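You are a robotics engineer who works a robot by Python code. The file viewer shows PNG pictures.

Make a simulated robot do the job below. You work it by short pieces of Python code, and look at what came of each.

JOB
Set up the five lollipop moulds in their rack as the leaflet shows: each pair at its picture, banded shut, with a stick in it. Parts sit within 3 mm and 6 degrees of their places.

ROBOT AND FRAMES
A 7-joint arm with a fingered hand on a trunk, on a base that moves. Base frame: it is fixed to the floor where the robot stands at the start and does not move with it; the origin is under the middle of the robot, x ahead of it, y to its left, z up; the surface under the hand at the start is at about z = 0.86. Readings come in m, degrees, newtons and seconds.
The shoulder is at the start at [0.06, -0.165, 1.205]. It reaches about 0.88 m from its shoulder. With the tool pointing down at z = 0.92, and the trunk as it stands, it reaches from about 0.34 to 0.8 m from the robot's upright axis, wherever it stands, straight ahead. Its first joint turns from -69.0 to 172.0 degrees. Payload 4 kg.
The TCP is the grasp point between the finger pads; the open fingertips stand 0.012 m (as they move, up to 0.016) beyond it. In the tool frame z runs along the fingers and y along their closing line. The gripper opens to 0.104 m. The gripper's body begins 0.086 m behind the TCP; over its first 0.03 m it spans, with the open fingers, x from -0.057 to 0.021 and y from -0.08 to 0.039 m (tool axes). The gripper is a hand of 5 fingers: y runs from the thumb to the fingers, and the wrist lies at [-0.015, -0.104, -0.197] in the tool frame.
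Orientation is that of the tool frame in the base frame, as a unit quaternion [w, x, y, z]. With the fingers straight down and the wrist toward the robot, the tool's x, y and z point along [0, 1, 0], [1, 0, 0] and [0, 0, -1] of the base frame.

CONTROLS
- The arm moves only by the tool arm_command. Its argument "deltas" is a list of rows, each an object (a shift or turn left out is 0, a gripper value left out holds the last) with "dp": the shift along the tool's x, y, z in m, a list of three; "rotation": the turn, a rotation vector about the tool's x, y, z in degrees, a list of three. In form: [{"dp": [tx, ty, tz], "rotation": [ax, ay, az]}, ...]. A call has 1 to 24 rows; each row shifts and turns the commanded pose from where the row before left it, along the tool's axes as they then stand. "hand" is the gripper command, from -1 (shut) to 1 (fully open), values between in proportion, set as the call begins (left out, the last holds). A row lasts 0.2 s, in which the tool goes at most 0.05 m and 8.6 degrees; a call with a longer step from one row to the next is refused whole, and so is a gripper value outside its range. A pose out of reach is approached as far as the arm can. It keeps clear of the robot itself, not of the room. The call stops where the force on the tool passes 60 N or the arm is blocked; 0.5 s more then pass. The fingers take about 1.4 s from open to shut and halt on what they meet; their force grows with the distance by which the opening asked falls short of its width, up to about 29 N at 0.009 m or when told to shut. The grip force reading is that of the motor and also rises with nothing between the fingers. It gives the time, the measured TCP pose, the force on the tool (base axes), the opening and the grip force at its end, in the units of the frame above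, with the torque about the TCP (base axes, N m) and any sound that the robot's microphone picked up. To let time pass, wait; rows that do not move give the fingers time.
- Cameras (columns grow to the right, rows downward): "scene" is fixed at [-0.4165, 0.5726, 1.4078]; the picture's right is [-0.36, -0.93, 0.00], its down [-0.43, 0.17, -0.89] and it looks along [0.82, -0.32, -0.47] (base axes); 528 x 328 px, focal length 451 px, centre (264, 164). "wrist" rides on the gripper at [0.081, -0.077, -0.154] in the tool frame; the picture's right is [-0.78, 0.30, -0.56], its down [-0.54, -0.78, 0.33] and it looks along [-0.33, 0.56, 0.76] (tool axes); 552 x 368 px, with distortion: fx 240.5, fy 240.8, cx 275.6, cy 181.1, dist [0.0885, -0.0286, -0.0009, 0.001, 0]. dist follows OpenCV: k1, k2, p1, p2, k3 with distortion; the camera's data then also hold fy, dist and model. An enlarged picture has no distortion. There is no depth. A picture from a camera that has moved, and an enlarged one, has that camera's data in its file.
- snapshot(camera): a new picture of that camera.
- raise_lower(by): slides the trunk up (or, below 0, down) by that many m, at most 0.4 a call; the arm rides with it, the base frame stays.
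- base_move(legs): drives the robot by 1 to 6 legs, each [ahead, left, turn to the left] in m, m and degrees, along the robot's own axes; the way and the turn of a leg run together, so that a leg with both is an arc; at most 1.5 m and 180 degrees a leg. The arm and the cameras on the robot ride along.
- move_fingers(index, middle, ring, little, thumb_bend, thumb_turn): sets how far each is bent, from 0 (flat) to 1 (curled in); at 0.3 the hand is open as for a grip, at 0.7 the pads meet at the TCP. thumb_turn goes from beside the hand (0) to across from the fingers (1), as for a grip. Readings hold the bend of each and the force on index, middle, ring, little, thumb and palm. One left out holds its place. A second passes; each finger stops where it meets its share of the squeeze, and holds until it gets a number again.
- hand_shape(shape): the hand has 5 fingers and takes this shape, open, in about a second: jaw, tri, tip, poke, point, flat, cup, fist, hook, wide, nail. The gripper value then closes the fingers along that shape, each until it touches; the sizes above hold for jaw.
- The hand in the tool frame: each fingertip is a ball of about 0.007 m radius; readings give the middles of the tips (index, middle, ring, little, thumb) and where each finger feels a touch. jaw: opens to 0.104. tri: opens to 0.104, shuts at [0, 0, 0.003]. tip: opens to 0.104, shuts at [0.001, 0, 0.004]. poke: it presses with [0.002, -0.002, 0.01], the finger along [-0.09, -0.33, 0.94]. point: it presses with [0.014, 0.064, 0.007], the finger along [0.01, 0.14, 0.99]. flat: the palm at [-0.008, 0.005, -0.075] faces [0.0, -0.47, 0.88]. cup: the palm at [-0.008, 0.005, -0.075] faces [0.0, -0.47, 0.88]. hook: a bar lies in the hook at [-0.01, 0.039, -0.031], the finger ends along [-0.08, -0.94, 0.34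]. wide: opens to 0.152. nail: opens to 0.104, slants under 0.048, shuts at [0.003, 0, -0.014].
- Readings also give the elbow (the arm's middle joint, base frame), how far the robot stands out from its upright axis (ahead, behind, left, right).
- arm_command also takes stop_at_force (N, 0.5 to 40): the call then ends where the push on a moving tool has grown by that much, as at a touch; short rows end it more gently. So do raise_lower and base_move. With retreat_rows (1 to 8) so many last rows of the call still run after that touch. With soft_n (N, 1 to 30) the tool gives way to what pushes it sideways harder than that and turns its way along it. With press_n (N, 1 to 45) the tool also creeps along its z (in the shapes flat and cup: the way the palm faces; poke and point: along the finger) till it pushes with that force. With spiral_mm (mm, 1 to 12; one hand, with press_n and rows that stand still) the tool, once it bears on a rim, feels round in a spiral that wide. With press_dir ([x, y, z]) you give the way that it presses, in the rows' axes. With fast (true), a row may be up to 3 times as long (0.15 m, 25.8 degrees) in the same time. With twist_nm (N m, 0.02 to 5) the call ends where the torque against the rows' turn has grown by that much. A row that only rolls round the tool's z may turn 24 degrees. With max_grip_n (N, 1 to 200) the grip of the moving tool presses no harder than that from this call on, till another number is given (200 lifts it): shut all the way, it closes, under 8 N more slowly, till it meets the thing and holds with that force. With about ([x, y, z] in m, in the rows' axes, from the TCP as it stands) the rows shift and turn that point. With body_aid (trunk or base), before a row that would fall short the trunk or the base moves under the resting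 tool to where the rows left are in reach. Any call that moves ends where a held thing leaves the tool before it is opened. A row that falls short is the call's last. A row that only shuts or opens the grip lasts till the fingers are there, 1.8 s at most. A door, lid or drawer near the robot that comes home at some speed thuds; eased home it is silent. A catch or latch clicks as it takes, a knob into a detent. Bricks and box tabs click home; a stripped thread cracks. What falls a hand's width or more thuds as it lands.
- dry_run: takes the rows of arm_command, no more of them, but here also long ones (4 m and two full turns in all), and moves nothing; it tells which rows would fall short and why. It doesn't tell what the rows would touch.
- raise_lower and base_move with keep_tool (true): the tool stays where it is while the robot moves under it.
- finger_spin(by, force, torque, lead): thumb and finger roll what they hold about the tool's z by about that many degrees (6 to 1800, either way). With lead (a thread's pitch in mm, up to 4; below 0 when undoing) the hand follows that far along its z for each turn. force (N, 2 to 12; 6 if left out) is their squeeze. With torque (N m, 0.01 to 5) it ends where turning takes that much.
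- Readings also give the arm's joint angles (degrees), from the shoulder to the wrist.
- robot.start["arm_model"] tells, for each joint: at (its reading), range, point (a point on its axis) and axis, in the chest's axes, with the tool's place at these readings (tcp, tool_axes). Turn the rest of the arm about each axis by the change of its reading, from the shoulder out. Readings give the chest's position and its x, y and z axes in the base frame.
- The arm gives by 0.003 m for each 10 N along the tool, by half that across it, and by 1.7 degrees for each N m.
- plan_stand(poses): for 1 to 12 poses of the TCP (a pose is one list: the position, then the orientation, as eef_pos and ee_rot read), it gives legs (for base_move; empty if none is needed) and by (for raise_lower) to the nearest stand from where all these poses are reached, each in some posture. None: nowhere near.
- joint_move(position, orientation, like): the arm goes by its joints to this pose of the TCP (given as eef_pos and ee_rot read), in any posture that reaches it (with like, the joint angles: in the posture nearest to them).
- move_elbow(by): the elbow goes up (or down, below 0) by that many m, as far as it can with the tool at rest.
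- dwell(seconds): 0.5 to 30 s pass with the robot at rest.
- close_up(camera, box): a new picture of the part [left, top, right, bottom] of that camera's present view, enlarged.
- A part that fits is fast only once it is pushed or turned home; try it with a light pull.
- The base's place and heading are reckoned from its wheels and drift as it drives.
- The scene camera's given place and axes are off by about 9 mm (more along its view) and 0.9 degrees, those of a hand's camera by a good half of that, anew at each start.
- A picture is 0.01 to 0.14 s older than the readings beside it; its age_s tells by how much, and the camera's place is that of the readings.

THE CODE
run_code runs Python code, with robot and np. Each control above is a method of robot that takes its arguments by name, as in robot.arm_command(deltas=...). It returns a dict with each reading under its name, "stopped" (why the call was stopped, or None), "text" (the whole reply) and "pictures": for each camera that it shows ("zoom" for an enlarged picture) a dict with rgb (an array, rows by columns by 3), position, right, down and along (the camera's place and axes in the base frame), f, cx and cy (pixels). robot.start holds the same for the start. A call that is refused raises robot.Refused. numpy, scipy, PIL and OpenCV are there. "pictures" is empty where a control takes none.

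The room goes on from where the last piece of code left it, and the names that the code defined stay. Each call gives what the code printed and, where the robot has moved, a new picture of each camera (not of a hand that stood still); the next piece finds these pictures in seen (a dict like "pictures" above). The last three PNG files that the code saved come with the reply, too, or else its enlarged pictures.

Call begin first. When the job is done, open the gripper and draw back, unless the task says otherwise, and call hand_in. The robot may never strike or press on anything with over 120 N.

Request:
begin()

```text
The code runs in /workdir/runs/start0.
time_s: 0.0
eef_pos: [0.3738, 0.0834, 1.193]
ee_rot: [-0.001, 0.707, 0.707, 0.0]
ft_force: [-0.1, 0.1, -0.5]
torque: [-0.01, -0.02, -0.02]
opening: 0.1036
grasp_force: 0.2
shape: jaw
bend: [0.3, 0.3, 0.3, 0.3, 0.3, 0.97]
finger forces: [0.0, 0.0, 0.1, 0.0, 0.0, 0.0]
fingertips: [[0.0059, 0.0586, 0.0027], [-0.0111, 0.0587, 0.0038], [-0.0283, 0.0587, 0.0004], [-0.0428, 0.0572, -0.019], [0.0003, -0.0594, 0.0028]]
joint angles: [107.4, 12.5, -67.7, 120.3, -98.6, 114.6, -77.9]
elbow: [0.3768, -0.2213, 1.3142]
trunk travel left (down, up): [-0.7, 0.21]
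robot x, y, heading: [-0.003, -0.0026, 0.3]
stands out: [0.457, 0.24, 0.24, 0.294]
chest position: [0.0029, -0.0009, 1.2058]
chest axes: [[1.0, 0.0, -0.0024], [0.0, 1.0, 0.0011], [0.0024, -0.0011, 1.0]]
at 0 s; pictures: scene, wrist
```

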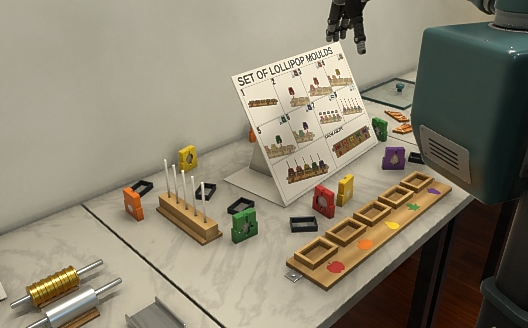

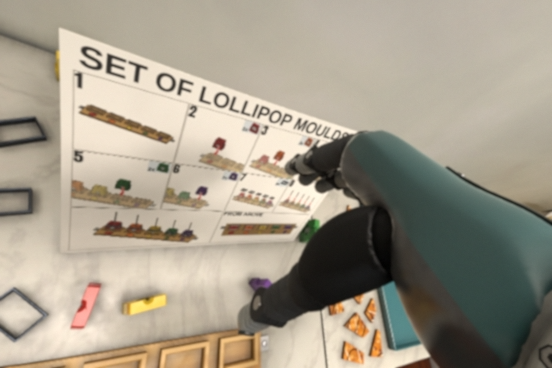

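```python
print(robot.start.keys())
print(robot.start['arm_model'])
for k,v in robot.start['pictures'].items():
    print(k,{a:b for a,b in v.items() if a!='rgb'})
r=robot.close_up(camera='scene',box=[225,35,385,205])
print(r['text'])
r=robot.close_up(camera='wrist',box=[60,70,200,160])
r=robot.close_up(camera='wrist',box=[180,100,330,200])
```

```text
dict_keys(['stopped', 'text', 'time_s', 'eef_pos', 'ee_rot', 'ft_force', 'torque', 'opening', 'grasp_force', 'shape', 'bend', 'finger forces', 'fingertips', 'joint angles', 'elbow', 'trunk travel left (down, up)', 'robot x, y, heading', 'stands out', 'chest position', 'chest axes', 'pictures', 'arm_model'])
{'at': [107.45, 12.52, -67.68, 120.33, -98.62, 114.57, -77.88], 'range': [[-66.0, 170.0], [-23.0, 147.0], [-147.0, 147.0], [2.0, 144.0], [-164.0, 164.0], [-115.0, 115.0], [-172.0, 172.0]], 'point': [[0.0572, -0.0937, 0.0001], [0.0572, -0.1637, 0.0002], [0.1521, -0.1858, 0.0303], [0.3751, -0.2192, 0.109], [0.3506, -0.1228, 0.1404], [0.2627, 0.0707, 0.1871], [0.2959, 0.0707, 0.1433]], 'axis': [[0.0, -1.0, 0.0011], [0.3021, -0.001, -0.9533], [0.9306, -0.2165, 0.2951], [-0.3579, -0.3699, 0.8574], [-0.404, 0.8892, 0.2149], [-0.7787, -0.2109, -0.5909], [0.6046, -0.0003, -0.7966]], 'slides': [False, False, False, False, False, False, False], 'tcp': [0.3678, 0.0856, -0.0098], 'tool_axes': [[-0.0006, 1.0, -0.0008], [1.0, 0.0006, 0.0034], [0.0034, -0.0008, -1.0]]}
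scene {'position': array([-0.4165,  0.5726,  1.4078]), 'right': array([-0.3639, -0.9314,  0.    ]), 'down': array([-0.4336,  0.1694, -0.8851]), 'along': array([ 0.8244, -0.3221, -0.4655]), 'f': 450.6, 'cx': 264.0, 'cy': 164.0, 'age_s': 0.097}
wrist {'position': array([0.2969, 0.1635, 1.3481]), 'right': array([ 0.2971, -0.7769,  0.5551]), 'down': array([-0.7759, -0.5353, -0.3338]), 'along': array([ 0.5564, -0.3316, -0.7619]), 'f': 240.5, 'cx': 275.6, 'cy': 181.1, 'fy': 240.8, 'dist': array([ 0.0885, -0.0286, -0.0009,  0.001 ,  0.    ]), 'model': 'radial', 'age_s': 0.123}
1.93 times; it has an f, cx and cy of its own
at 0 s; pictures: 002_zoom.png, 003_zoom.png, 004_zoom.png
```

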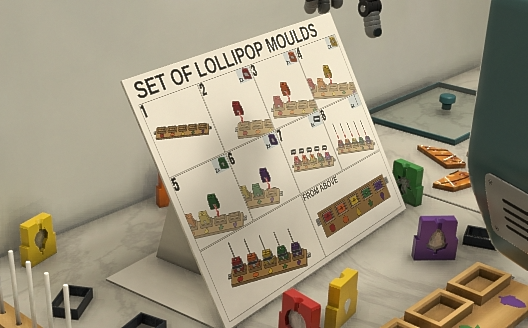

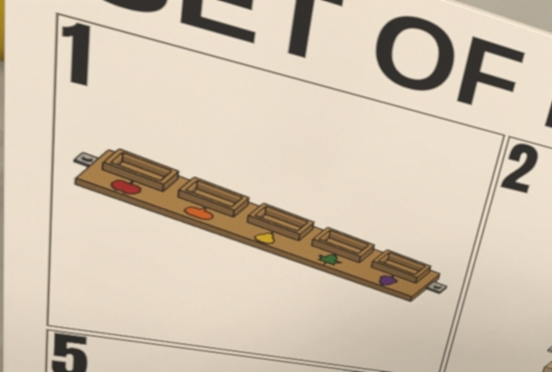

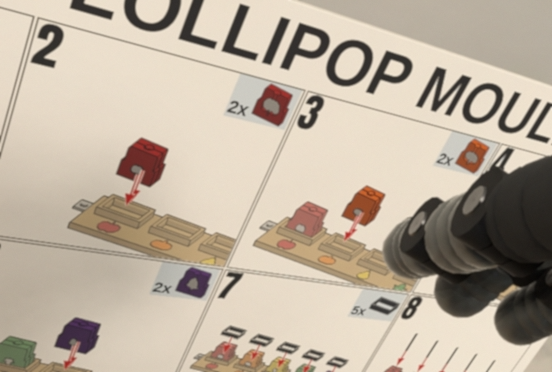

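```python
r=robot.close_up(camera='wrist',box=[65,150,185,230])
r=robot.close_up(camera='wrist',box=[85,195,205,275])
r=robot.close_up(camera='wrist',box=[215,170,325,245])
```

```text
at 0 s; pictures: 005_zoom.png, 006_zoom.png, 007_zoom.png
```

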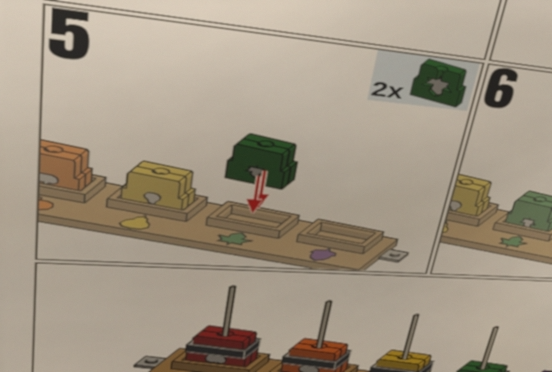

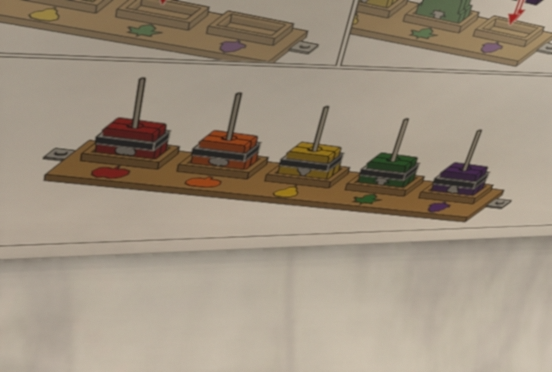

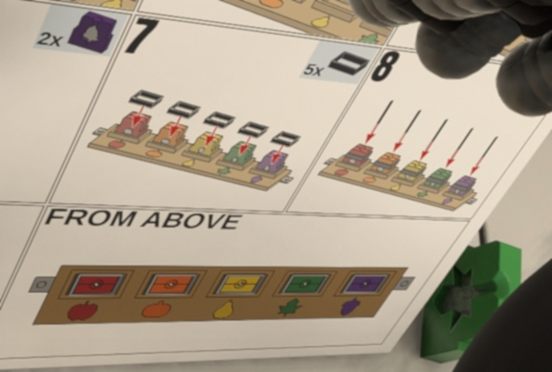

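```python
r=robot.close_up(camera='scene',box=[110,135,280,255])
r=robot.close_up(camera='scene',box=[275,160,465,295])
r=robot.close_up(camera='scene',box=[330,70,450,190])
```

```text
at 0 s; pictures: 008_zoom.png, 009_zoom.png, 010_zoom.png
```

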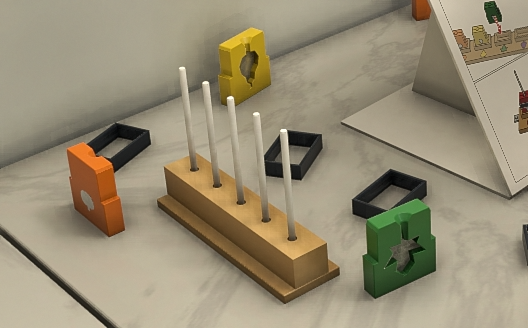

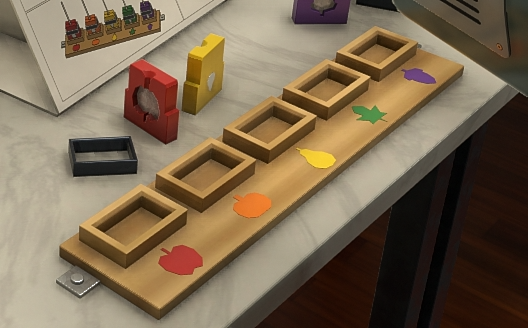

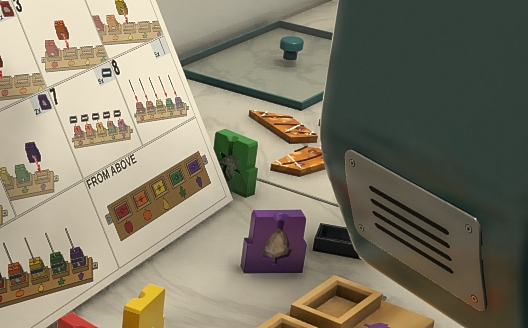

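```python
import numpy as np, cv2, time
from PIL import Image, ImageDraw
from scipy.spatial.transform import Rotation as Rot
np.set_printoptions(precision=4,suppress=True,linewidth=160)
def camR(p): return np.array([p['right'],p['down'],p['along']])
def proj(p,X):
    X=np.asarray(X,float); Y=(X-p['position'])@camR(p).T
    x=Y[...,0]/Y[...,2]; y=Y[...,1]/Y[...,2]
    if p.get('dist') is not None and 'dist' in p:
        k1,k2,p1,p2,k3=p['dist']; r2=x*x+y*y; s=1+k1*r2+k2*r2*r2+k3*r2**3
        bad=r2>2.2
        x,y=x*s+2*p1*x*y+p2*(r2+2*x*x), y*s+p1*(r2+2*y*y)+2*p2*x*y
        x=np.where(bad,1e3,x)
    x=np.where(Y[...,2]<=0,1e3,x)
    return np.stack([p['f']*x+p['cx'],p.get('fy',p['f'])*y+p['cy']],-1)
def ray(p,uv):
    u,v=uv
    x=(u-p['cx'])/p['f']; y=(v-p['cy'])/p.get('fy',p['f'])
    if 'dist' in p and p['dist'] is not None:
        q=cv2.undistortPoints(np.array([[[x,y]]],float),np.eye(3),np.array(p['dist'],float))[0,0]; x,y=q
    d=np.array([x,y,1.])@camR(p); return d/np.linalg.norm(d)
def back(p,uv,z):
    d=ray(p,uv); return p['position']+d*(z-p['position'][2])/d[2]
def tri(obs):
    A=np.zeros((3,3));b=np.zeros(3)
    for p,uv in obs:
        d=ray(p,uv);M=np.eye(3)-np.outer(d,d);A+=M;b+=M@p['position']
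    X=np.linalg.solve(A,b)
    return X,[np.linalg.norm(np.cross(X-p['position'],ray(p,uv))) for p,uv in obs]
def topdown(p,x0,x1,y0,y1,z,res=0.001,grid=0.05,name=None):
    xs=np.arange(x1,x0,-res); ys=np.arange(y1,y0,-res)
    X=np.stack(list(np.meshgrid(xs,ys,indexing='ij'))+[np.full((len(xs),len(ys)),z)],-1)
    uv=proj(p,X).astype(np.float32)
    im=cv2.remap(np.ascontiguousarray(p['rgb']),uv[...,0],uv[...,1],cv2.INTER_CUBIC)
    if grid:
        ov=im.copy()
        for x in np.arange(np.ceil(x0/grid)*grid,x1,grid):
            r=int(round((x1-x)/res)); cv2.line(ov,(0,r),(im.shape[1],r),(0,255,255),1)
        for y in np.arange(np.ceil(y0/grid)*grid,y1,grid):
            c=int(round((y1-y)/res)); cv2.line(ov,(c,0),(c,im.shape[0]),(0,255,255),1)
        im=cv2.addWeighted(im,0.75,ov,0.25,0)
        for x in np.arange(np.ceil(x0/grid)*grid,x1,grid):
            r=int(round((x1-x)/res)); cv2.putText(im,'%.3g'%round(x,4),(2,r-2),0,0.35,(0,0,255),1)
        for y in np.arange(np.ceil(y0/grid)*grid,y1,grid):
            c=int(round((y1-y)/res)); cv2.putText(im,'%.3g'%round(y,4),(c+2,10),0,0.35,(0,0,255),1)
    if name: Image.fromarray(im).save(name)
    return im
S0=robot.start['pictures']['scene'];W0=robot.start['pictures']['wrist']
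topdown(S0,0.15,0.85,-0.5,0.65,0.86,0.001,name='a.png')
topdown(W0,0.15,0.85,-0.5,0.65,0.86,0.001,name='b.png')
```

```text
at 0 s; pictures: a.png, b.png
```

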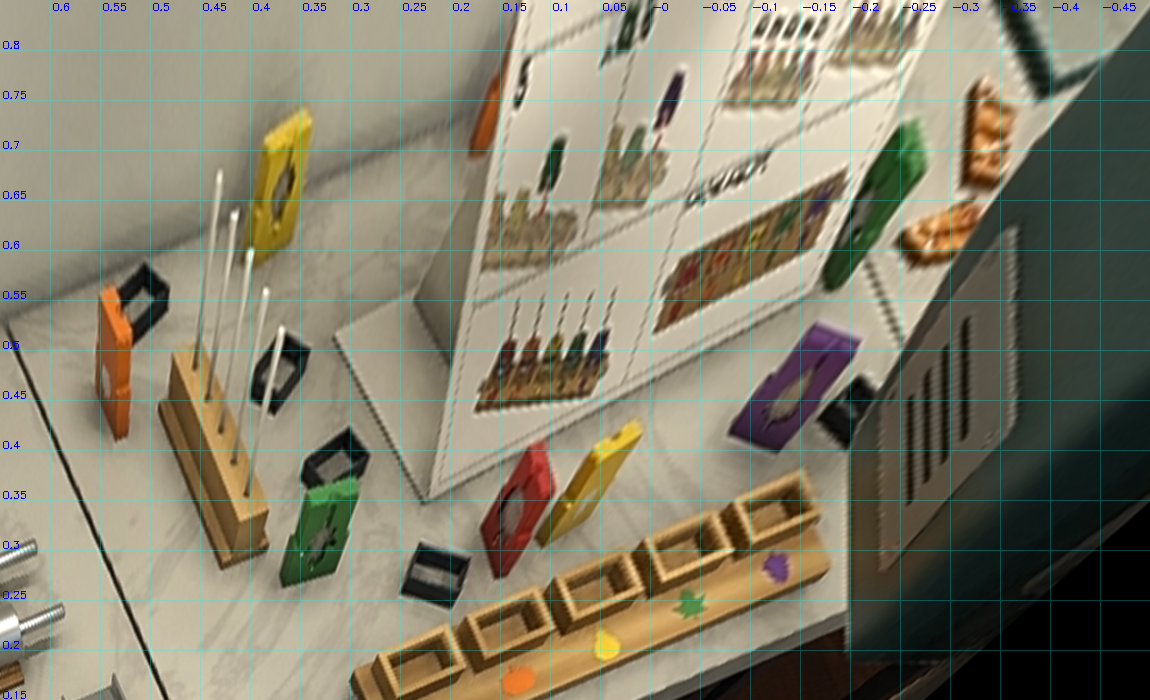

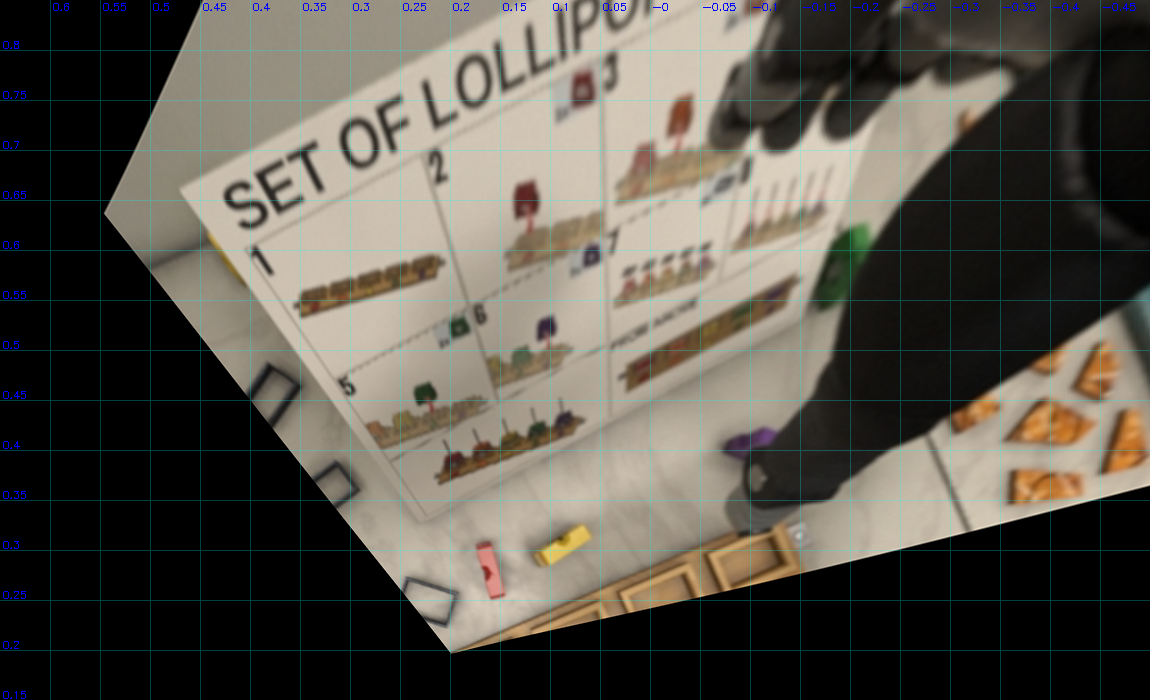

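```python
print(tri([(S0,(231,76)),(W0,(58,28))]))
print(tri([(S0,(289,205)),(W0,(60,251))]))
print(back(S0,(377,143),0.86), back(S0,(223,178),0.86))
AM=robot.start['arm_model']
def fk(q,full=False):
    R=np.eye(3);t=np.zeros(3);pts=[];axs=[]
    for i in range(7):
        p=np.array(AM['point'][i]);a=np.array(AM['axis'][i]);a=a/np.linalg.norm(a)
        pts.append(R@p+t);axs.append(R@a)
        Ri=Rot.from_rotvec(a*np.radians(q[i]-AM['at'][i])).as_matrix()
        t=R@(p-Ri@p)+t;R=R@Ri
    P=R@np.array(AM['tcp'])+t;Q=R@np.array(AM['tool_axes']).T
    return (P,Q,np.array(pts),np.array(axs)) if full else (P,Q)
P,Q,pts,axs=fk([0]*7,True);print(P,Q,pts,axs,sep='\n')
r=robot.close_up(camera='scene',box=[340,0,528,117])
r=robot.close_up(camera='scene',box=[300,190,528,328])
```

```text
(array([0.4593, 0.3021, 1.1318]), [np.float64(0.0025557606700307217), np.float64(0.0025557606700307898)])
(array([0.3268, 0.2266, 0.8782]), [np.float64(0.002141349792661565), np.float64(0.0021413497926615543)])
[ 0.5562 -0.1551  0.86  ] [0.5214 0.3147 0.86  ]
[ 0.024  -0.1498 -0.8802]
[[ 0.      0.8    -0.6001]
 [ 1.     -0.0006 -0.0007]
 [-0.0009 -0.6001 -0.8   ]]
[[ 0.0572 -0.0937  0.0001]
 [ 0.0572 -0.1637  0.0002]
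 [ 0.0575 -0.1638 -0.1018]
 [ 0.0781 -0.1641 -0.3397]
 [ 0.0583 -0.1643 -0.4422]
 [ 0.0589 -0.1645 -0.6598]
 [ 0.059  -0.1646 -0.7147]]
[[ 0.     -1.      0.0011]
 [-1.      0.     -0.0023]
 [ 0.0023 -0.0011 -1.    ]
 [-0.0001 -1.      0.0011]
 [ 0.0024 -0.001  -1.    ]
 [-0.     -1.      0.001 ]
 [ 0.0022 -0.0009 -1.    ]]
at 0 s; pictures: 011_zoom.png, 012_zoom.png
```

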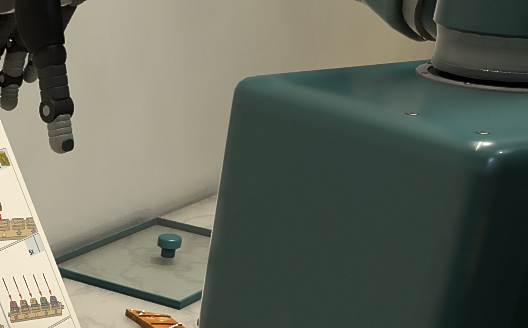

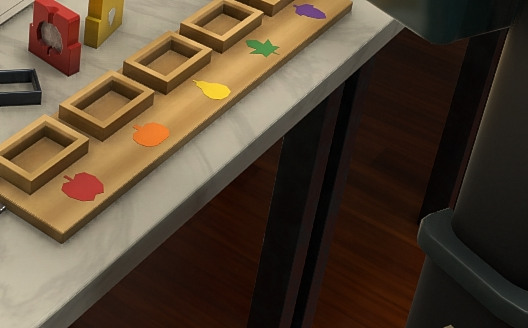

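```python
RNG=np.array(AM['range'])
AX=np.array(AM['axis']);AX/=np.linalg.norm(AX,axis=1)[:,None];PT=np.array(AM['point']);AT=np.array(AM['at']);TCP0=np.array(AM['tcp']);TA0=Rot.from_matrix(np.array(AM['tool_axes']).T).as_matrix()
KK=[np.array([[0,-a[2],a[1]],[a[2],0,-a[0]],[-a[1],a[0],0]]) for a in AX];KK2=[k@k for k in KK];I3=np.eye(3)
def fk(q,full=False):
    R=I3;t=np.zeros(3);pts=np.zeros((7,3));axs=np.zeros((7,3))
    d=np.radians(np.asarray(q)-AT);s=np.sin(d);c=1-np.cos(d)
    for i in range(7):
        pts[i]=R@PT[i]+t;axs[i]=R@AX[i]
        R=R@(I3+s[i]*KK[i]+c[i]*KK2[i]);t=pts[i]-R@PT[i]
    P=R@TCP0+t;Q=R@TA0
    return (P,Q,pts,axs) if full else (P,Q)
def rv(M): return cv2.Rodrigues(np.ascontiguousarray(M))[0].ravel()
def ik(P,Q,q0,it=60,marg=2):
    q=np.array(q0,float);lo=RNG[:,0]+marg;hi=RNG[:,1]-marg;q=np.clip(q,lo,hi)
    for _ in range(it):
        p,R,pts,axs=fk(q,True)
        e=np.r_[P-p,0.3*rv(Q@R.T)]
        if np.linalg.norm(e)<2e-4: return q,True
        J=np.vstack([np.cross(axs,p-pts).T,0.3*axs.T])
        free=np.ones(7,bool)
        for k in range(3):
            Jf=J*free; dq=np.degrees(Jf.T@np.linalg.solve(Jf@Jf.T+1e-4*np.eye(6),e))
            b=((q<=lo)&(dq<0))|((q>=hi)&(dq>0))
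            if not b.any():break
            free&=~b
        m=np.abs(dq).max()
        if m>25:dq*=25/m
        q=np.clip(q+dq,lo,hi)
    return q,False
RD=np.array([[0,1,0],[1,0,0],[0,0,-1.]]).T
def Rz(a): return Rot.from_euler('z',a,degrees=True).as_matrix()
def Rx(a): return Rot.from_euler('x',a,degrees=True).as_matrix()
def Ry(a): return Rot.from_euler('y',a,degrees=True).as_matrix()
def down(yaw): return Rz(yaw)@RD     # tool y (thumb->fingers) points at heading yaw
rs=np.random.RandomState(0)
seeds=[AT]+[np.array(s,float) for s in [[30,20,0,70,0,-30,0],[30,40,-40,80,60,-40,-60],[60,60,-60,90,-60,60,0],[30,30,-30,70,-100,40,90],[40,50,-50,60,100,-60,-120],[40,70,-80,90,90,-60,90]]]
t=time.time()
for h in [0.285,0.38]:
  for x in [0.35,0.45,0.6,0.75]:
    for y in [0.25,0.05,-0.15,-0.35]:
        s=''
        for yaw in range(-180,180,15):
            ok=any(ik(np.array([x,y,-h]),down(yaw),q0,30)[1] for q0 in seeds[:4])
            s+=('#' if ok else '.')+(' ' if yaw in(-105,-15,75) else '')
        print(h,x,y,s)
print(time.time()-t)
```

```text
0.285 0.35 0.25 #..... .....# ###### ######
0.285 0.35 0.05 ###### ###### ###### ######
0.285 0.35 -0.15 ###### ###... ...### ######
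0.285 0.35 -0.35 ###### ###### ###### ######
0.285 0.45 0.25 ...... ....## ###### #####.
0.285 0.45 0.05 ###### ###### ###### ######
0.285 0.45 -0.15 ###### ###### ###### ######
0.285 0.45 -0.35 ###### ###### ###### ######
0.285 0.6 0.25 ...... .....# ###### #.....
0.285 0.6 0.05 .....# ###### ###### ####..
0.285 0.6 -0.15 ###### ###### ###### ######
0.285 0.6 -0.35 ..#### ###### ###### ##....
0.285 0.75 0.25 ...... ...... ...... ......
0.285 0.75 0.05 ...... ....## ####.. ......
0.285 0.75 -0.15 ...... ..#### ####.. ......
0.285 0.75 -0.35 ...... ..#### ##.... ......
0.38 0.35 0.25 #..... .....# ###### ######
0.38 0.35 0.05 ###### ###### ###### ######
0.38 0.35 -0.15 ###### ###### ###### ######
0.38 0.35 -0.35 ###### ###### ###### ######
0.38 0.45 0.25 ...... ....## ###### #####.
0.38 0.45 0.05 ###### ###### ###### ######
0.38 0.45 -0.15 ###### ###### ###### ######
0.38 0.45 -0.35 ###### ###### ###### ######
0.38 0.6 0.25 ...... ...... ###### ......
0.38 0.6 0.05 ...... ###### ###### ###...
0.38 0.6 -0.15 ..#### ###### ###### ####..
0.38 0.6 -0.35 ...### ###### ###### #.....
0.38 0.75 0.25 ...... ...... ...... ......
0.38 0.75 0.05 ...... .....# ###... ......
0.38 0.75 -0.15 ...... ..#### ####.. ......
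0.38 0.75 -0.35 ...... ...### #..... ......
16.217134475708008
at 0 s; pictures: none, as the robot has not moved
```

```python
ST={}
def upd(r):
    global ST
    ST=r; return r
def brief(r):
    print('stopped',r['stopped'],'| pos',r['eef_pos'],'rot',r['ee_rot'],'F',r['ft_force'],'open',r['opening'],'grip',r['grasp_force'],'t',r['time_s'])
r=upd(robot.raise_lower(by=0.08));brief(r)
r=upd(robot.base_move(legs=[[-0.22,0,0],[0,0,22]]));print(r['text'])
```

```text
stopped None | pos [0.3733, 0.0824, 1.2727] rot [-0.002, 0.707, 0.707, 0.0] F [0.2, 0.0, 0.4] open 0.1036 grip 0.1 t 1.5
time_s: 4.6
eef_pos: [0.095, 0.2135, 1.2728]
ee_rot: [-0.002, 0.561, 0.828, 0.0]
ft_force: [0.0, -0.4, 0.4]
torque: [-0.03, -0.02, 0.02]
opening: 0.1036
grasp_force: 0.1
shape: jaw
bend: [0.3, 0.3, 0.3, 0.3, 0.3, 0.97]
finger forces: [0.1, 0.0, 0.0, 0.0, 0.0, 0.0]
fingertips: [[0.0059, 0.0586, 0.0027], [-0.0111, 0.0587, 0.0038], [-0.0283, 0.0587, 0.0004], [-0.0428, 0.0572, -0.019], [0.0003, -0.0594, 0.0028]]
joint angles: [107.4, 12.6, -67.6, 120.4, -98.6, 114.6, -77.8]
elbow: [0.2123, -0.066, 1.3941]
trunk travel left (down, up): [-0.78, 0.13]
robot x, y, heading: [-0.2247, -0.0007, 21.8]
stands out: [0.457, 0.24, 0.24, 0.295]
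chest position: [-0.218, -0.0008, 1.286]
chest axes: [[0.9286, 0.371, -0.0023], [-0.371, 0.9286, 0.0014], [0.0026, -0.0005, 1.0]]
at 5 s; pictures: scene, wrist
```

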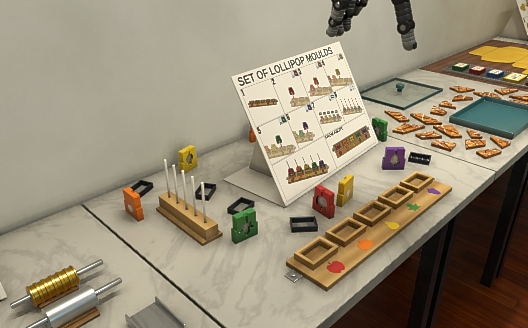

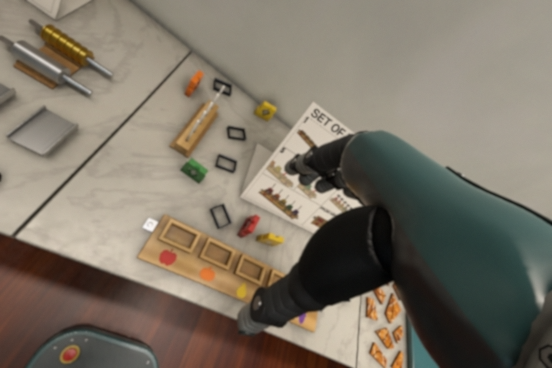

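```python
TH=22.0
RT=Rz(TH)
def B(u,v,z): return RT@np.array([u,v,z],float)      # table frame -> base frame
def U(X): return np.asarray(X)@RT                     # base -> table frame
def q2R(q): return Rot.from_quat([q[1],q[2],q[3],q[0]]).as_matrix()
def R2q(R):
    q=Rot.from_matrix(R).as_quat(); return [float(q[3]),float(q[0]),float(q[1]),float(q[2])]
def pose(r=None):
    r=r or ST; return np.array(r['eef_pos'],float),q2R(r['ee_rot'])
def mkrows(P0,Q0,P1,Q1,step=0.04,astep=7.5,nmin=1):
    w=rv(Q0.T@Q1);n=int(max(nmin,np.ceil(np.linalg.norm(P1-P0)/step),np.ceil(np.degrees(np.linalg.norm(w))/astep)))
    rows=[];Q=Q0;dR=Rot.from_rotvec(w/n).as_matrix()
    for i in range(n):
        rows.append({'dp':[float(x) for x in Q.T@(P1-P0)/n],'rotation':[float(x) for x in np.degrees(w/n)]});Q=Q@dR
    return rows
def goto(P,Q=None,step=0.04,astep=7.5,verbose=False,**kw):
    P0,Q0=pose();Q=Q0 if Q is None else Q;P=np.asarray(P,float)
    rows=mkrows(P0,Q0,P,Q,step,astep)
    for i in range(0,len(rows),24):
        r=upd(robot.arm_command(deltas=rows[i:i+24],**kw))
        if r['stopped']: print('STOPPED',r['stopped']);break
    p,q=pose();e=(p-P)*1000;a=np.degrees(np.linalg.norm(rv(q.T@Q)))
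    if verbose or np.linalg.norm(e)>3 or a>1.5: print('at',U(p),'err mm',U(e).round(1),'deg %.2f'%a,'F',r['ft_force'],'q',r['joint angles'])
    return r
def dry(P,Q):
    P0,Q0=pose();rows=mkrows(P0,Q0,np.asarray(P,float),Q,0.1,20)
    return robot.dry_run(deltas=rows)['text']
def tdown(yaw): return down(TH+yaw)
print(U(ST['eef_pos']))
print(dry(B(0.22,0.0,1.08),tdown(0)))
print(dry(B(0.22,0.0,1.08),tdown(90)))
r=goto(B(0.22,0.0,1.10),tdown(0),verbose=True)
print(r['text'])
print({k:v for k,v in r['pictures']['wrist'].items() if k!='rgb'})
```

```text
[0.1681 0.1624 1.2728]
every row is in reach
fingertips at the last pose, as now bent (base frame): [[0.255, 0.111, 1.079], [0.262, 0.096, 1.078], [0.268, 0.08, 1.082], [0.272, 0.065, 1.101], [0.148, 0.062, 1.08]]
would fall short: row 4, 5 (row 4: joint 7 at its end (1 is at the shoulder); short by 0.016 m and 6.0 degrees; another posture of the arm reaches the last pose; with body_aid the robot looks for a place from which the rows are in reach)
fingertips at the last pose, as now bent (base frame): [[0.176, 0.135, 1.078], [0.191, 0.143, 1.077], [0.207, 0.149, 1.081], [0.221, 0.153, 1.101], [0.225, 0.029, 1.08]]
at [0.2195 0.0025 1.1022] err mm [-0.5  2.5  2.2] deg 0.12 F [0.0, -0.4, 0.3] q [98.2, 49.2, -95.3, 139.0, -123.1, 87.0, -88.6]
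time_s: 7.1
eef_pos: [0.2026, 0.0846, 1.1022]
ee_rot: [0.001, 0.559, 0.829, 0.0]
ft_force: [0.0, -0.4, 0.3]
torque: [-0.03, 0.0, 0.04]
opening: 0.104
grasp_force: 0.1
shape: jaw
bend: [0.3, 0.3, 0.3, 0.3, 0.3, 0.97]
finger forces: [0.1, 0.1, 0.0, 0.0, 0.0, 0.1]
fingertips: [[0.0059, 0.0586, 0.0027], [-0.0111, 0.0587, 0.0038], [-0.0283, 0.0587, 0.0004], [-0.0428, 0.0572, -0.019], [0.0003, -0.0594, 0.0028]]
joint angles: [98.2, 49.2, -95.3, 139.0, -123.1, 87.0, -88.6]
elbow: [0.2052, -0.2713, 1.3199]
joints allow a turn about the tool's z of: [290.0, -60.0]
trunk travel left (down, up): [-0.78, 0.13]
robot x, y, heading: [-0.2247, -0.0006, 21.8]
stands out: [0.501, 0.24, 0.24, 0.479]
chest position: [-0.2168, -0.0026, 1.2864]
chest axes: [[0.9285, 0.3713, -0.0021], [-0.3713, 0.9285, 0.0024], [0.0028, -0.0014, 1.0]]
Traceback (most recent call last):
  File "code8", line 35, in <module>
    print({k:v for k,v in r['pictures']['wrist'].items() if k!='rgb'})
                          ~~~~~~~~~~~~~^^^^^^^^^
KeyError: 'wrist'
at 7 s; pictures: scene, wrist
```

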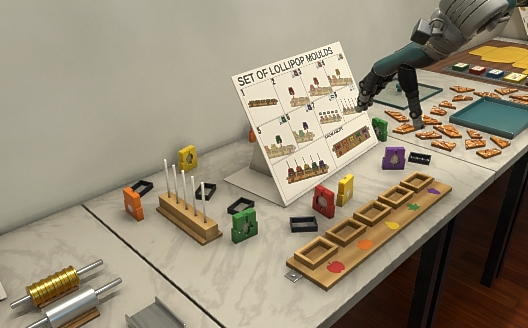

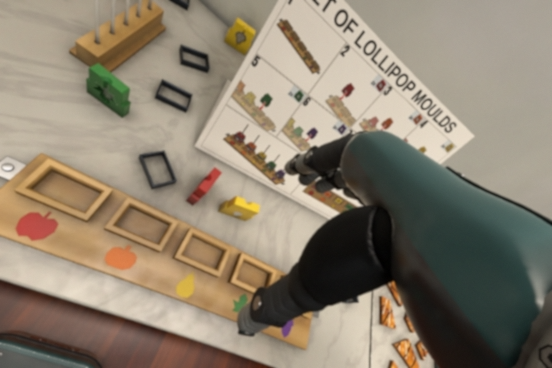

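```python
def snap(cam='wrist'):
    r=upd(robot.snapshot(camera=cam)) if False else robot.snapshot(camera=cam)
    return r['pictures'][cam]
def zoomat(X,zoom=4,cam='wrist',base=None):
    p=base or snap(cam);uv=proj(p,X);H,W=p['rgb'].shape[:2];w=W/zoom;h=H/zoom
    l=float(np.clip(uv[0]-w/2,0,W-w));t=float(np.clip(uv[1]-h/2,0,H-h))
    r=robot.close_up(camera=cam,box=[int(l),int(t),int(l+w),int(t+h)])
    return r['pictures']['zoom']
def zbox(box,cam='wrist'):
    return robot.close_up(camera=cam,box=box)['pictures']['zoom']
def save(ims,name,cols=2):
    ims=[i['rgb'] if isinstance(i,dict) else i for i in ims]
    h=max(i.shape[0] for i in ims);w=max(i.shape[1] for i in ims);n=len(ims);cols=min(cols,n);rows=(n+cols-1)//cols
    o=np.zeros((rows*h,cols*w,3),np.uint8)
    for k,i in enumerate(ims): o[(k//cols)*h:(k//cols)*h+i.shape[0],(k%cols)*w:(k%cols)*w+i.shape[1]]=i
    Image.fromarray(o).save(name)
r=robot.snapshot(camera='wrist');print(r.keys());p=r['pictures']['wrist'];print({k:v for k,v in p.items() if k!='rgb'})
t=time.time()
zs=[zbox([0,140,150,240]),zbox([130,140,280,240]),zbox([60,45,210,145]),zbox([60,0,210,100])]
print(time.time()-t)
print({k:v for k,v in zs[0].items() if k!='rgb'})
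save(zs,'a.png')
```

```text
dict_keys(['stopped', 'text', 'taken', 'pictures'])
{'position': array([0.1014, 0.1306, 1.2567]), 'right': array([ 0.5643, -0.6085,  0.5579]), 'down': array([-0.5203, -0.7869, -0.332 ]), 'along': array([ 0.641 , -0.1029, -0.7606]), 'f': 240.5, 'cx': 275.6, 'cy': 181.1, 'fy': 240.8, 'dist': array([ 0.0885, -0.0286, -0.0009,  0.001 ,  0.    ]), 'model': 'radial', 'age_s': 0.108}
1.5825514793395996
{'position': array([0.1014, 0.1306, 1.2567]), 'right': array([ 0.5643, -0.6085,  0.5579]), 'down': array([-0.5203, -0.7869, -0.332 ]), 'along': array([ 0.641 , -0.1029, -0.7606]), 'f': 917.0, 'cx': 1005.1, 'cy': 152.7, 'age_s': 0.108}
at 7 s; pictures: a.png
```

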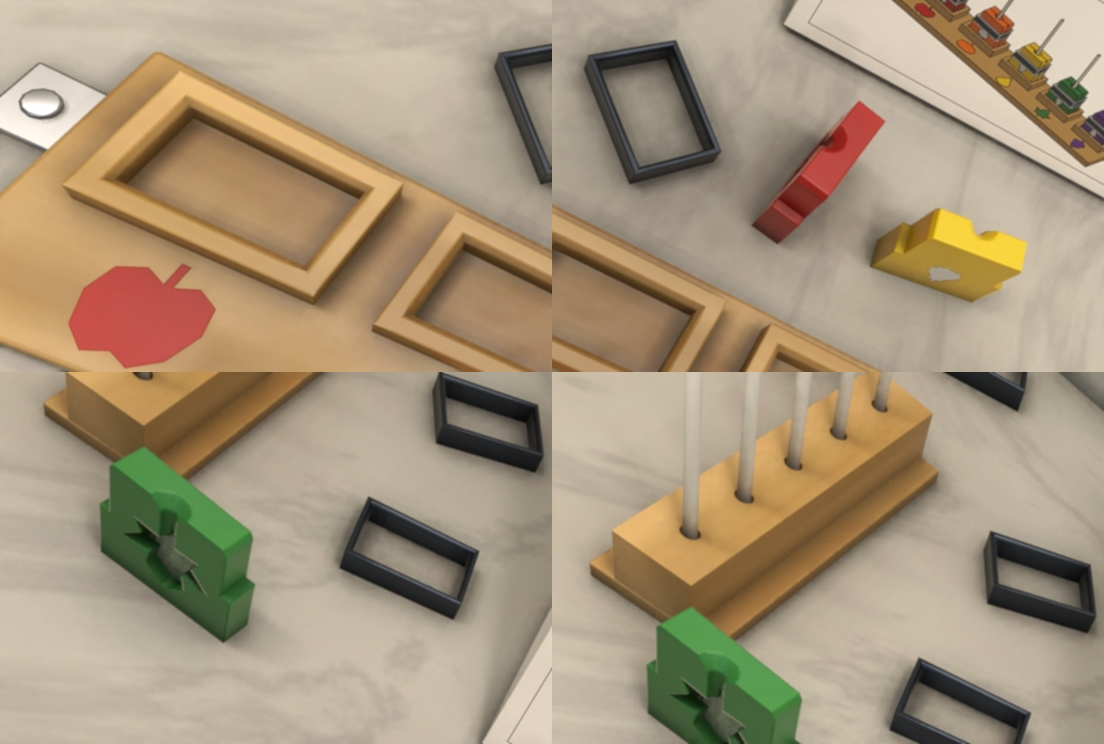

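```python
def chest(r=None):
    r=r or ST; return np.array(r['chest position'],float),Rot.from_matrix(np.array(r['chest axes']).T).as_matrix()
def ikb(P,Q,q0,**k):
    c,C=chest(); return ik(C.T@(np.asarray(P)-c),C.T@Q,q0,**k)
def fkb(q):
    c,C=chest();P,Q,pts,axs=fk(q,True);return c+C@P,C@Q,c+pts@C.T
print(fkb(ST['joint angles'])[0],ST['eef_pos'])
def sols(P,Q,n=40):
    out=[]
    for i in range(n):
        q0=RNG[:,0]+(RNG[:,1]-RNG[:,0])*rs.rand(7)
        q0[:4]=[rs.uniform(0,110),rs.uniform(0,90),rs.uniform(-100,60),rs.uniform(50,130)]
        q,ok=ikb(P,Q,q0)
        if ok and not any(np.abs(q-o).max()<20 for o in out): out.append(q)
    return out
def margin(q): return np.minimum(q-RNG[:,0],RNG[:,1]-q).min()
for yaw in [90,0,180,-90]:
    print('yaw',yaw)
    for q in sorted(sols(B(0.25,0.0,0.93),tdown(yaw)),key=lambda q:-margin(q))[:6]:
        print(q.round(0),'m %.0f'%margin(q),'elbow',U(fkb(q)[2][3]).round(2),'wrist',U(fkb(q)[2][5]).round(2))
```

```text
[0.2013 0.085  1.1038] [0.2026, 0.0846, 1.1022]
yaw 90
[ 44.  47. -56. 103. -93.  67. 131.] m 41 elbow [ 0.03 -0.32  1.12] wrist [ 0.26 -0.1   1.13]
[ 52.  50. -68. 103.  92. -61. -48.] m 41 elbow [ 0.04 -0.33  1.15] wrist [ 0.26 -0.1   1.13]
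[ 33.  40. -40. 103.  80. -78. -50.] m 37 elbow [ 0.01 -0.29  1.07] wrist [ 0.26 -0.1   1.13]
[  92.   48. -121.  103.  120.  -34.  -59.] m 26 elbow [ 0.1  -0.33  1.28] wrist [ 0.26 -0.1   1.13]
[  25.   30.  -25.  103. -110.   91.  127.] m 24 elbow [-0.   -0.25  1.02] wrist [ 0.26 -0.1   1.13]
[  21.   17.  -12.  103.   59. -103.  -59.] m 12 elbow [-0.01 -0.18  0.99] wrist [ 0.26 -0.1   1.13]
yaw 0
[  94.   39. -128.  125.   29.  -67.  109.] m 19 elbow [ 0.13 -0.29  1.29] wrist [ 0.15 -0.01  1.13]
[ 51.  47. -78. 125.  23. -82.  78.] m 19 elbow [ 0.05 -0.32  1.13] wrist [ 0.15 -0.01  1.13]
[  7.  14. -23. 125.  -0. -93.  26.] m 19 elbow [-0.09 -0.16  0.96] wrist [ 0.15 -0.01  1.13]
[ 19.  32. -41. 125.  11. -91.  49.] m 19 elbow [-0.03 -0.26  1.01] wrist [ 0.15 -0.01  1.13]
[  79.   45. -111.  125. -152.   73.  -83.] m 12 elbow [ 0.1  -0.31  1.23] wrist [ 0.15 -0.02  1.13]
[ -0. -15.  -5. 125. -15. -88.  -5.] m 8 elbow [-0.13  0.01  0.96] wrist [ 0.15 -0.01  1.13]
yaw 180
[  85.   25. -110.   79.  119.  -91. -131.] m 24 elbow [ 0.17 -0.21  1.25] wrist [0.35 0.02 1.13]
[  81.   26. -103.   79.  -66.   95.   51.] m 20 elbow [ 0.16 -0.22  1.23] wrist [0.35 0.01 1.13]
[  99.   16. -136.   79.  -40.   77.   38.] m 11 elbow [ 0.18 -0.17  1.33] wrist [0.35 0.01 1.13]
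[ 61.  26. -72.  79. -87. 113.  55.] m 2 elbow [ 0.13 -0.22  1.14] wrist [0.35 0.01 1.13]
[  61.   26.  -71.   79.   93. -113. -125.] m 2 elbow [ 0.13 -0.22  1.14] wrist [0.35 0.01 1.13]
yaw -90
[  78.   22. -103.  100. -110.  112.   -9.] m 3 elbow [ 0.17 -0.2   1.22] wrist [0.24 0.1  1.13]
at 7 s; pictures: none, as the robot has not moved
```

```python
import pickle
def hsv(im): return cv2.cvtColor(np.ascontiguousarray(im),cv2.COLOR_RGB2HSV)
p=snap()
FR0={'red':back(p,(37,225),0.87),'orange':back(p,(121,257),0.87),'yellow':back(p,(186,286),0.87),'green':back(p,(242,305),0.87),'purple':back(p,(288,328),0.87)}
for k,v in FR0.items(): print(k,U(v))
CAL=[]
def calshot(tag=''):
    p=snap();d={'full':p,'pose':pose(),'q':ST['joint angles'],'z':{}}
    for k,X in FR0.items():
        uv=proj(p,X)
        if 25<uv[0]<527 and 22<uv[1]<346:
            dist=np.linalg.norm(X-p['position']); zz=float(np.clip(dist/0.07,2.5,5.5))
            d['z'][k]=zoomat(X,zz,base=p)
    CAL.append(d);return d
calshot()
for (u,v,z,yaw,rx,ry) in [(0.24,-0.12,1.08,0,0,0),(0.26,-0.2,1.03,0,0,0),(0.24,-0.2,1.08,-35,0,0),(0.24,-0.05,1.06,-50,0,0),(0.22,0.05,1.05,30,0,0)]:
    P=B(u,v,z);Q=tdown(yaw)
    t=dry(P,Q)
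    if not t.startswith('every'): print(t[:200]);continue
    goto(P,Q,verbose=True);calshot()
save([d['full'] for d in CAL],'a.png',3)
```

```text
red [0.1841 0.17   0.87  ]
orange [0.1861 0.0779 0.87  ]
yellow [ 0.1839 -0.0151  0.87  ]
green [ 0.1904 -0.1089  0.87  ]
purple [ 0.1881 -0.2046  0.87  ]
at [ 0.2405 -0.1209  1.0795] err mm [ 0.5 -0.9 -0.5] deg 0.16 F [-0.6, 0.4, -0.3] q [94.7, 74.0, -97.0, 136.4, -125.2, 71.6, -111.5]
at [ 0.2588 -0.2015  1.0295] err mm [-1.2 -1.5 -0.5] deg 0.16 F [-0.7, 0.3, -0.1] q [88.2, 83.1, -99.7, 127.3, -127.6, 56.9, -124.1]
at [ 0.24   -0.1998  1.0808] err mm [0.  0.2 0.8] deg 0.30 F [-0.2, 0.4, 0.6] q [91.1, 75.8, -93.8, 133.8, -128.9, 89.8, -86.3]
at [ 0.2409 -0.0466  1.0581] err mm [ 0.9  3.4 -1.9] deg 0.41 F [-0.5, 0.0, 0.5] q [88.5, 40.5, -98.8, 127.6, -122.7, 110.4, -45.9]
at [0.219  0.0484 1.0521] err mm [-1.  -1.6  2.1] deg 0.41 F [-0.5, -0.6, 0.9] q [95.4, 48.7, -106.4, 134.8, -131.4, 60.8, -111.4]
at 15 s; pictures: scene, wrist, a.png
```

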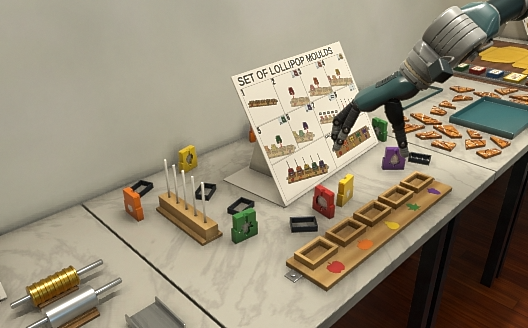

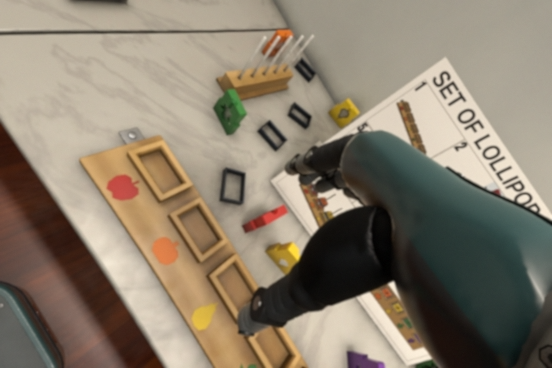

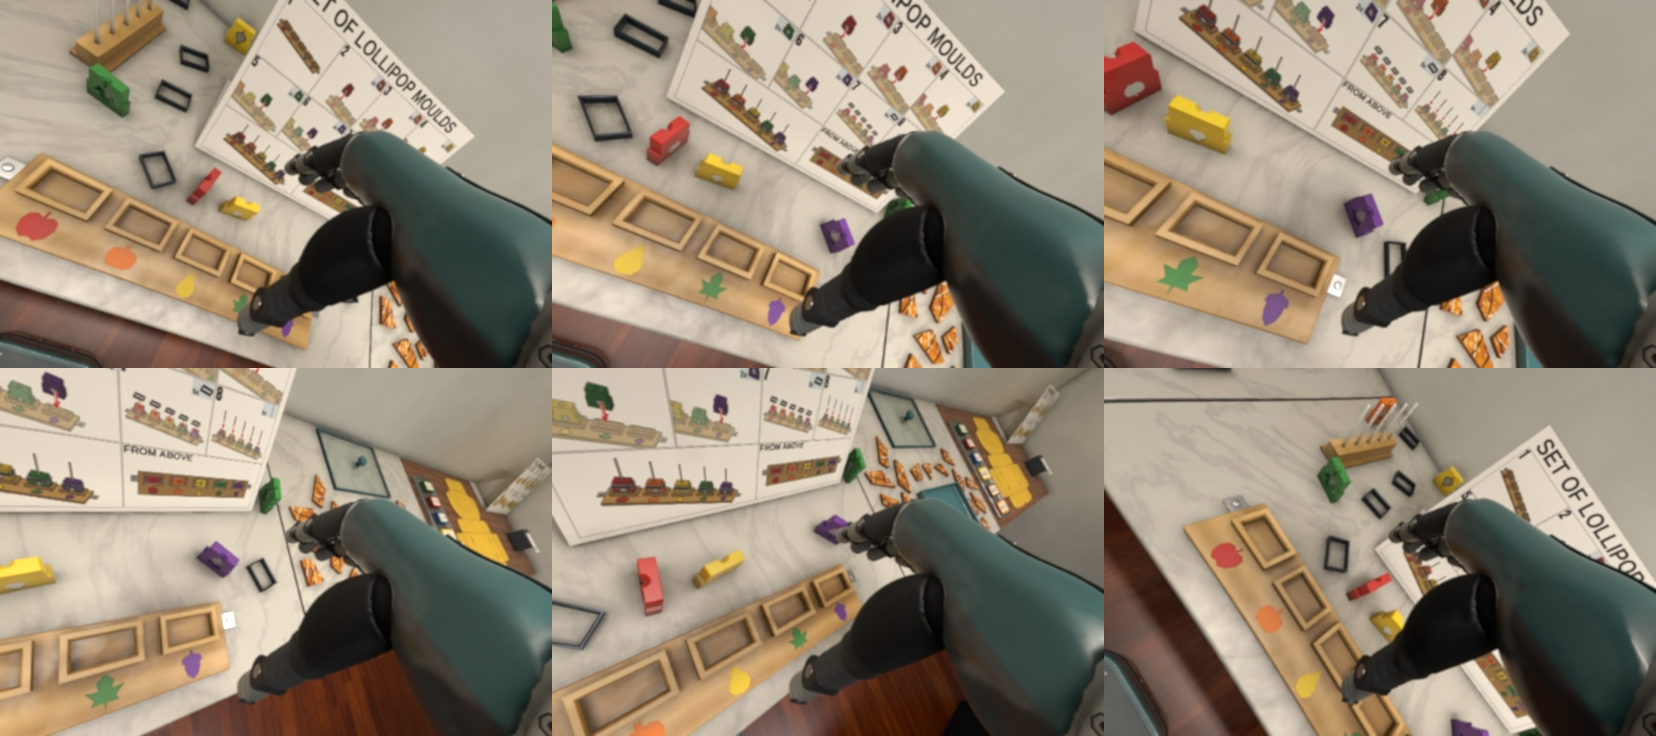

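```python
goto(B(0.2,-0.1,1.2),tdown(30),verbose=True)
P=B(0.2,-0.1,1.2);Q=tdown(60)
q1,ok=ikb(P,Q,[75,55,-80,125,70,-65,0]);print(q1,ok)
q0=np.array(ST['joint angles'])
for s in np.linspace(0,1,9):
    p,R,pts=fkb(q0+(q1-q0)*s);print(U(p).round(2),U(pts[5]).round(2),U(pts[3]).round(2))
```

```text
at [ 0.2011 -0.1002  1.201 ] err mm [ 1.1 -0.2  1. ] deg 0.25 F [0.7, -0.6, 0.1] q [115.6, 78.8, -94.5, 134.6, -89.0, 68.2, -151.3]
[ 86.0513  77.3327 -65.5127 124.657  108.4863 -71.1451 -11.426 ] True
[ 0.2 -0.1  1.2] [ 0.12 -0.16  1.4 ] [-0.07 -0.42  1.33]
[0.16 0.   1.26] [ 0.12 -0.17  1.4 ] [-0.07 -0.41  1.33]
[0.16 0.05 1.36] [ 0.13 -0.17  1.4 ] [-0.06 -0.41  1.32]
[0.2  0.03 1.46] [ 0.13 -0.17  1.4 ] [-0.06 -0.41  1.32]
[ 0.28 -0.03  1.49] [ 0.14 -0.18  1.4 ] [-0.06 -0.41  1.32]
[ 0.34 -0.09  1.44] [ 0.14 -0.18  1.4 ] [-0.06 -0.41  1.31]
[ 0.36 -0.12  1.34] [ 0.15 -0.19  1.4 ] [-0.06 -0.41  1.31]
[ 0.3  -0.12  1.25] [ 0.16 -0.19  1.4 ] [-0.06 -0.41  1.3 ]
[ 0.2 -0.1  1.2] [ 0.16 -0.2   1.4 ] [-0.05 -0.41  1.3 ]
at 17 s; pictures: scene, wrist
```

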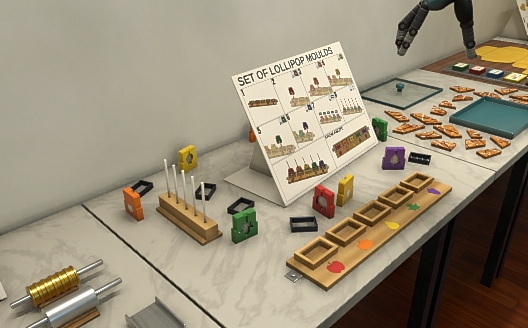

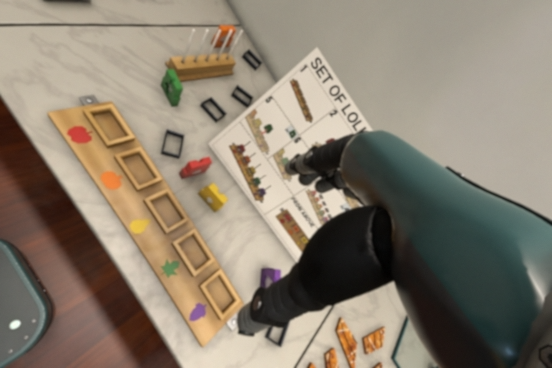

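```python
calshot()
try:
    r=upd(robot.joint_move(position=[float(x) for x in P],orientation=R2q(Q),like=[float(x) for x in q1]));print(r['text'])
except robot.Refused as e: print('refused',e)
```

```text
time_s: 22.7
eef_pos: [0.2247, -0.0181, 1.1998]
ee_rot: [0.0, 0.07, 0.998, 0.0]
ft_force: [-0.3, 0.3, -1.0]
torque: [-0.02, 0.03, 0.02]
opening: 0.104
grasp_force: 0.0
shape: jaw
bend: [0.3, 0.3, 0.3, 0.3, 0.3, 0.97]
finger forces: [0.0, 0.1, 0.1, 0.1, 0.0, 0.0]
fingertips: [[0.0059, 0.0586, 0.0027], [-0.0111, 0.0587, 0.0038], [-0.0283, 0.0587, 0.0004], [-0.0428, 0.0572, -0.019], [0.0003, -0.0594, 0.0028]]
joint angles: [94.6, 77.3, -72.5, 124.6, 110.1, -71.0, -10.7]
elbow: [0.1078, -0.3987, 1.2993]
trunk travel left (down, up): [-0.792, 0.118]
robot x, y, heading: [-0.2247, -0.0006, 21.8]
stands out: [0.482, 0.24, 0.24, 0.568]
chest position: [-0.2169, -0.0036, 1.2858]
chest axes: [[0.9285, 0.3713, -0.0016], [-0.3713, 0.9285, 0.0033], [0.0028, -0.0025, 1.0]]
at 23 s; pictures: scene, wrist, 066_zoom.png, 067_zoom.png, 068_zoom.png
```

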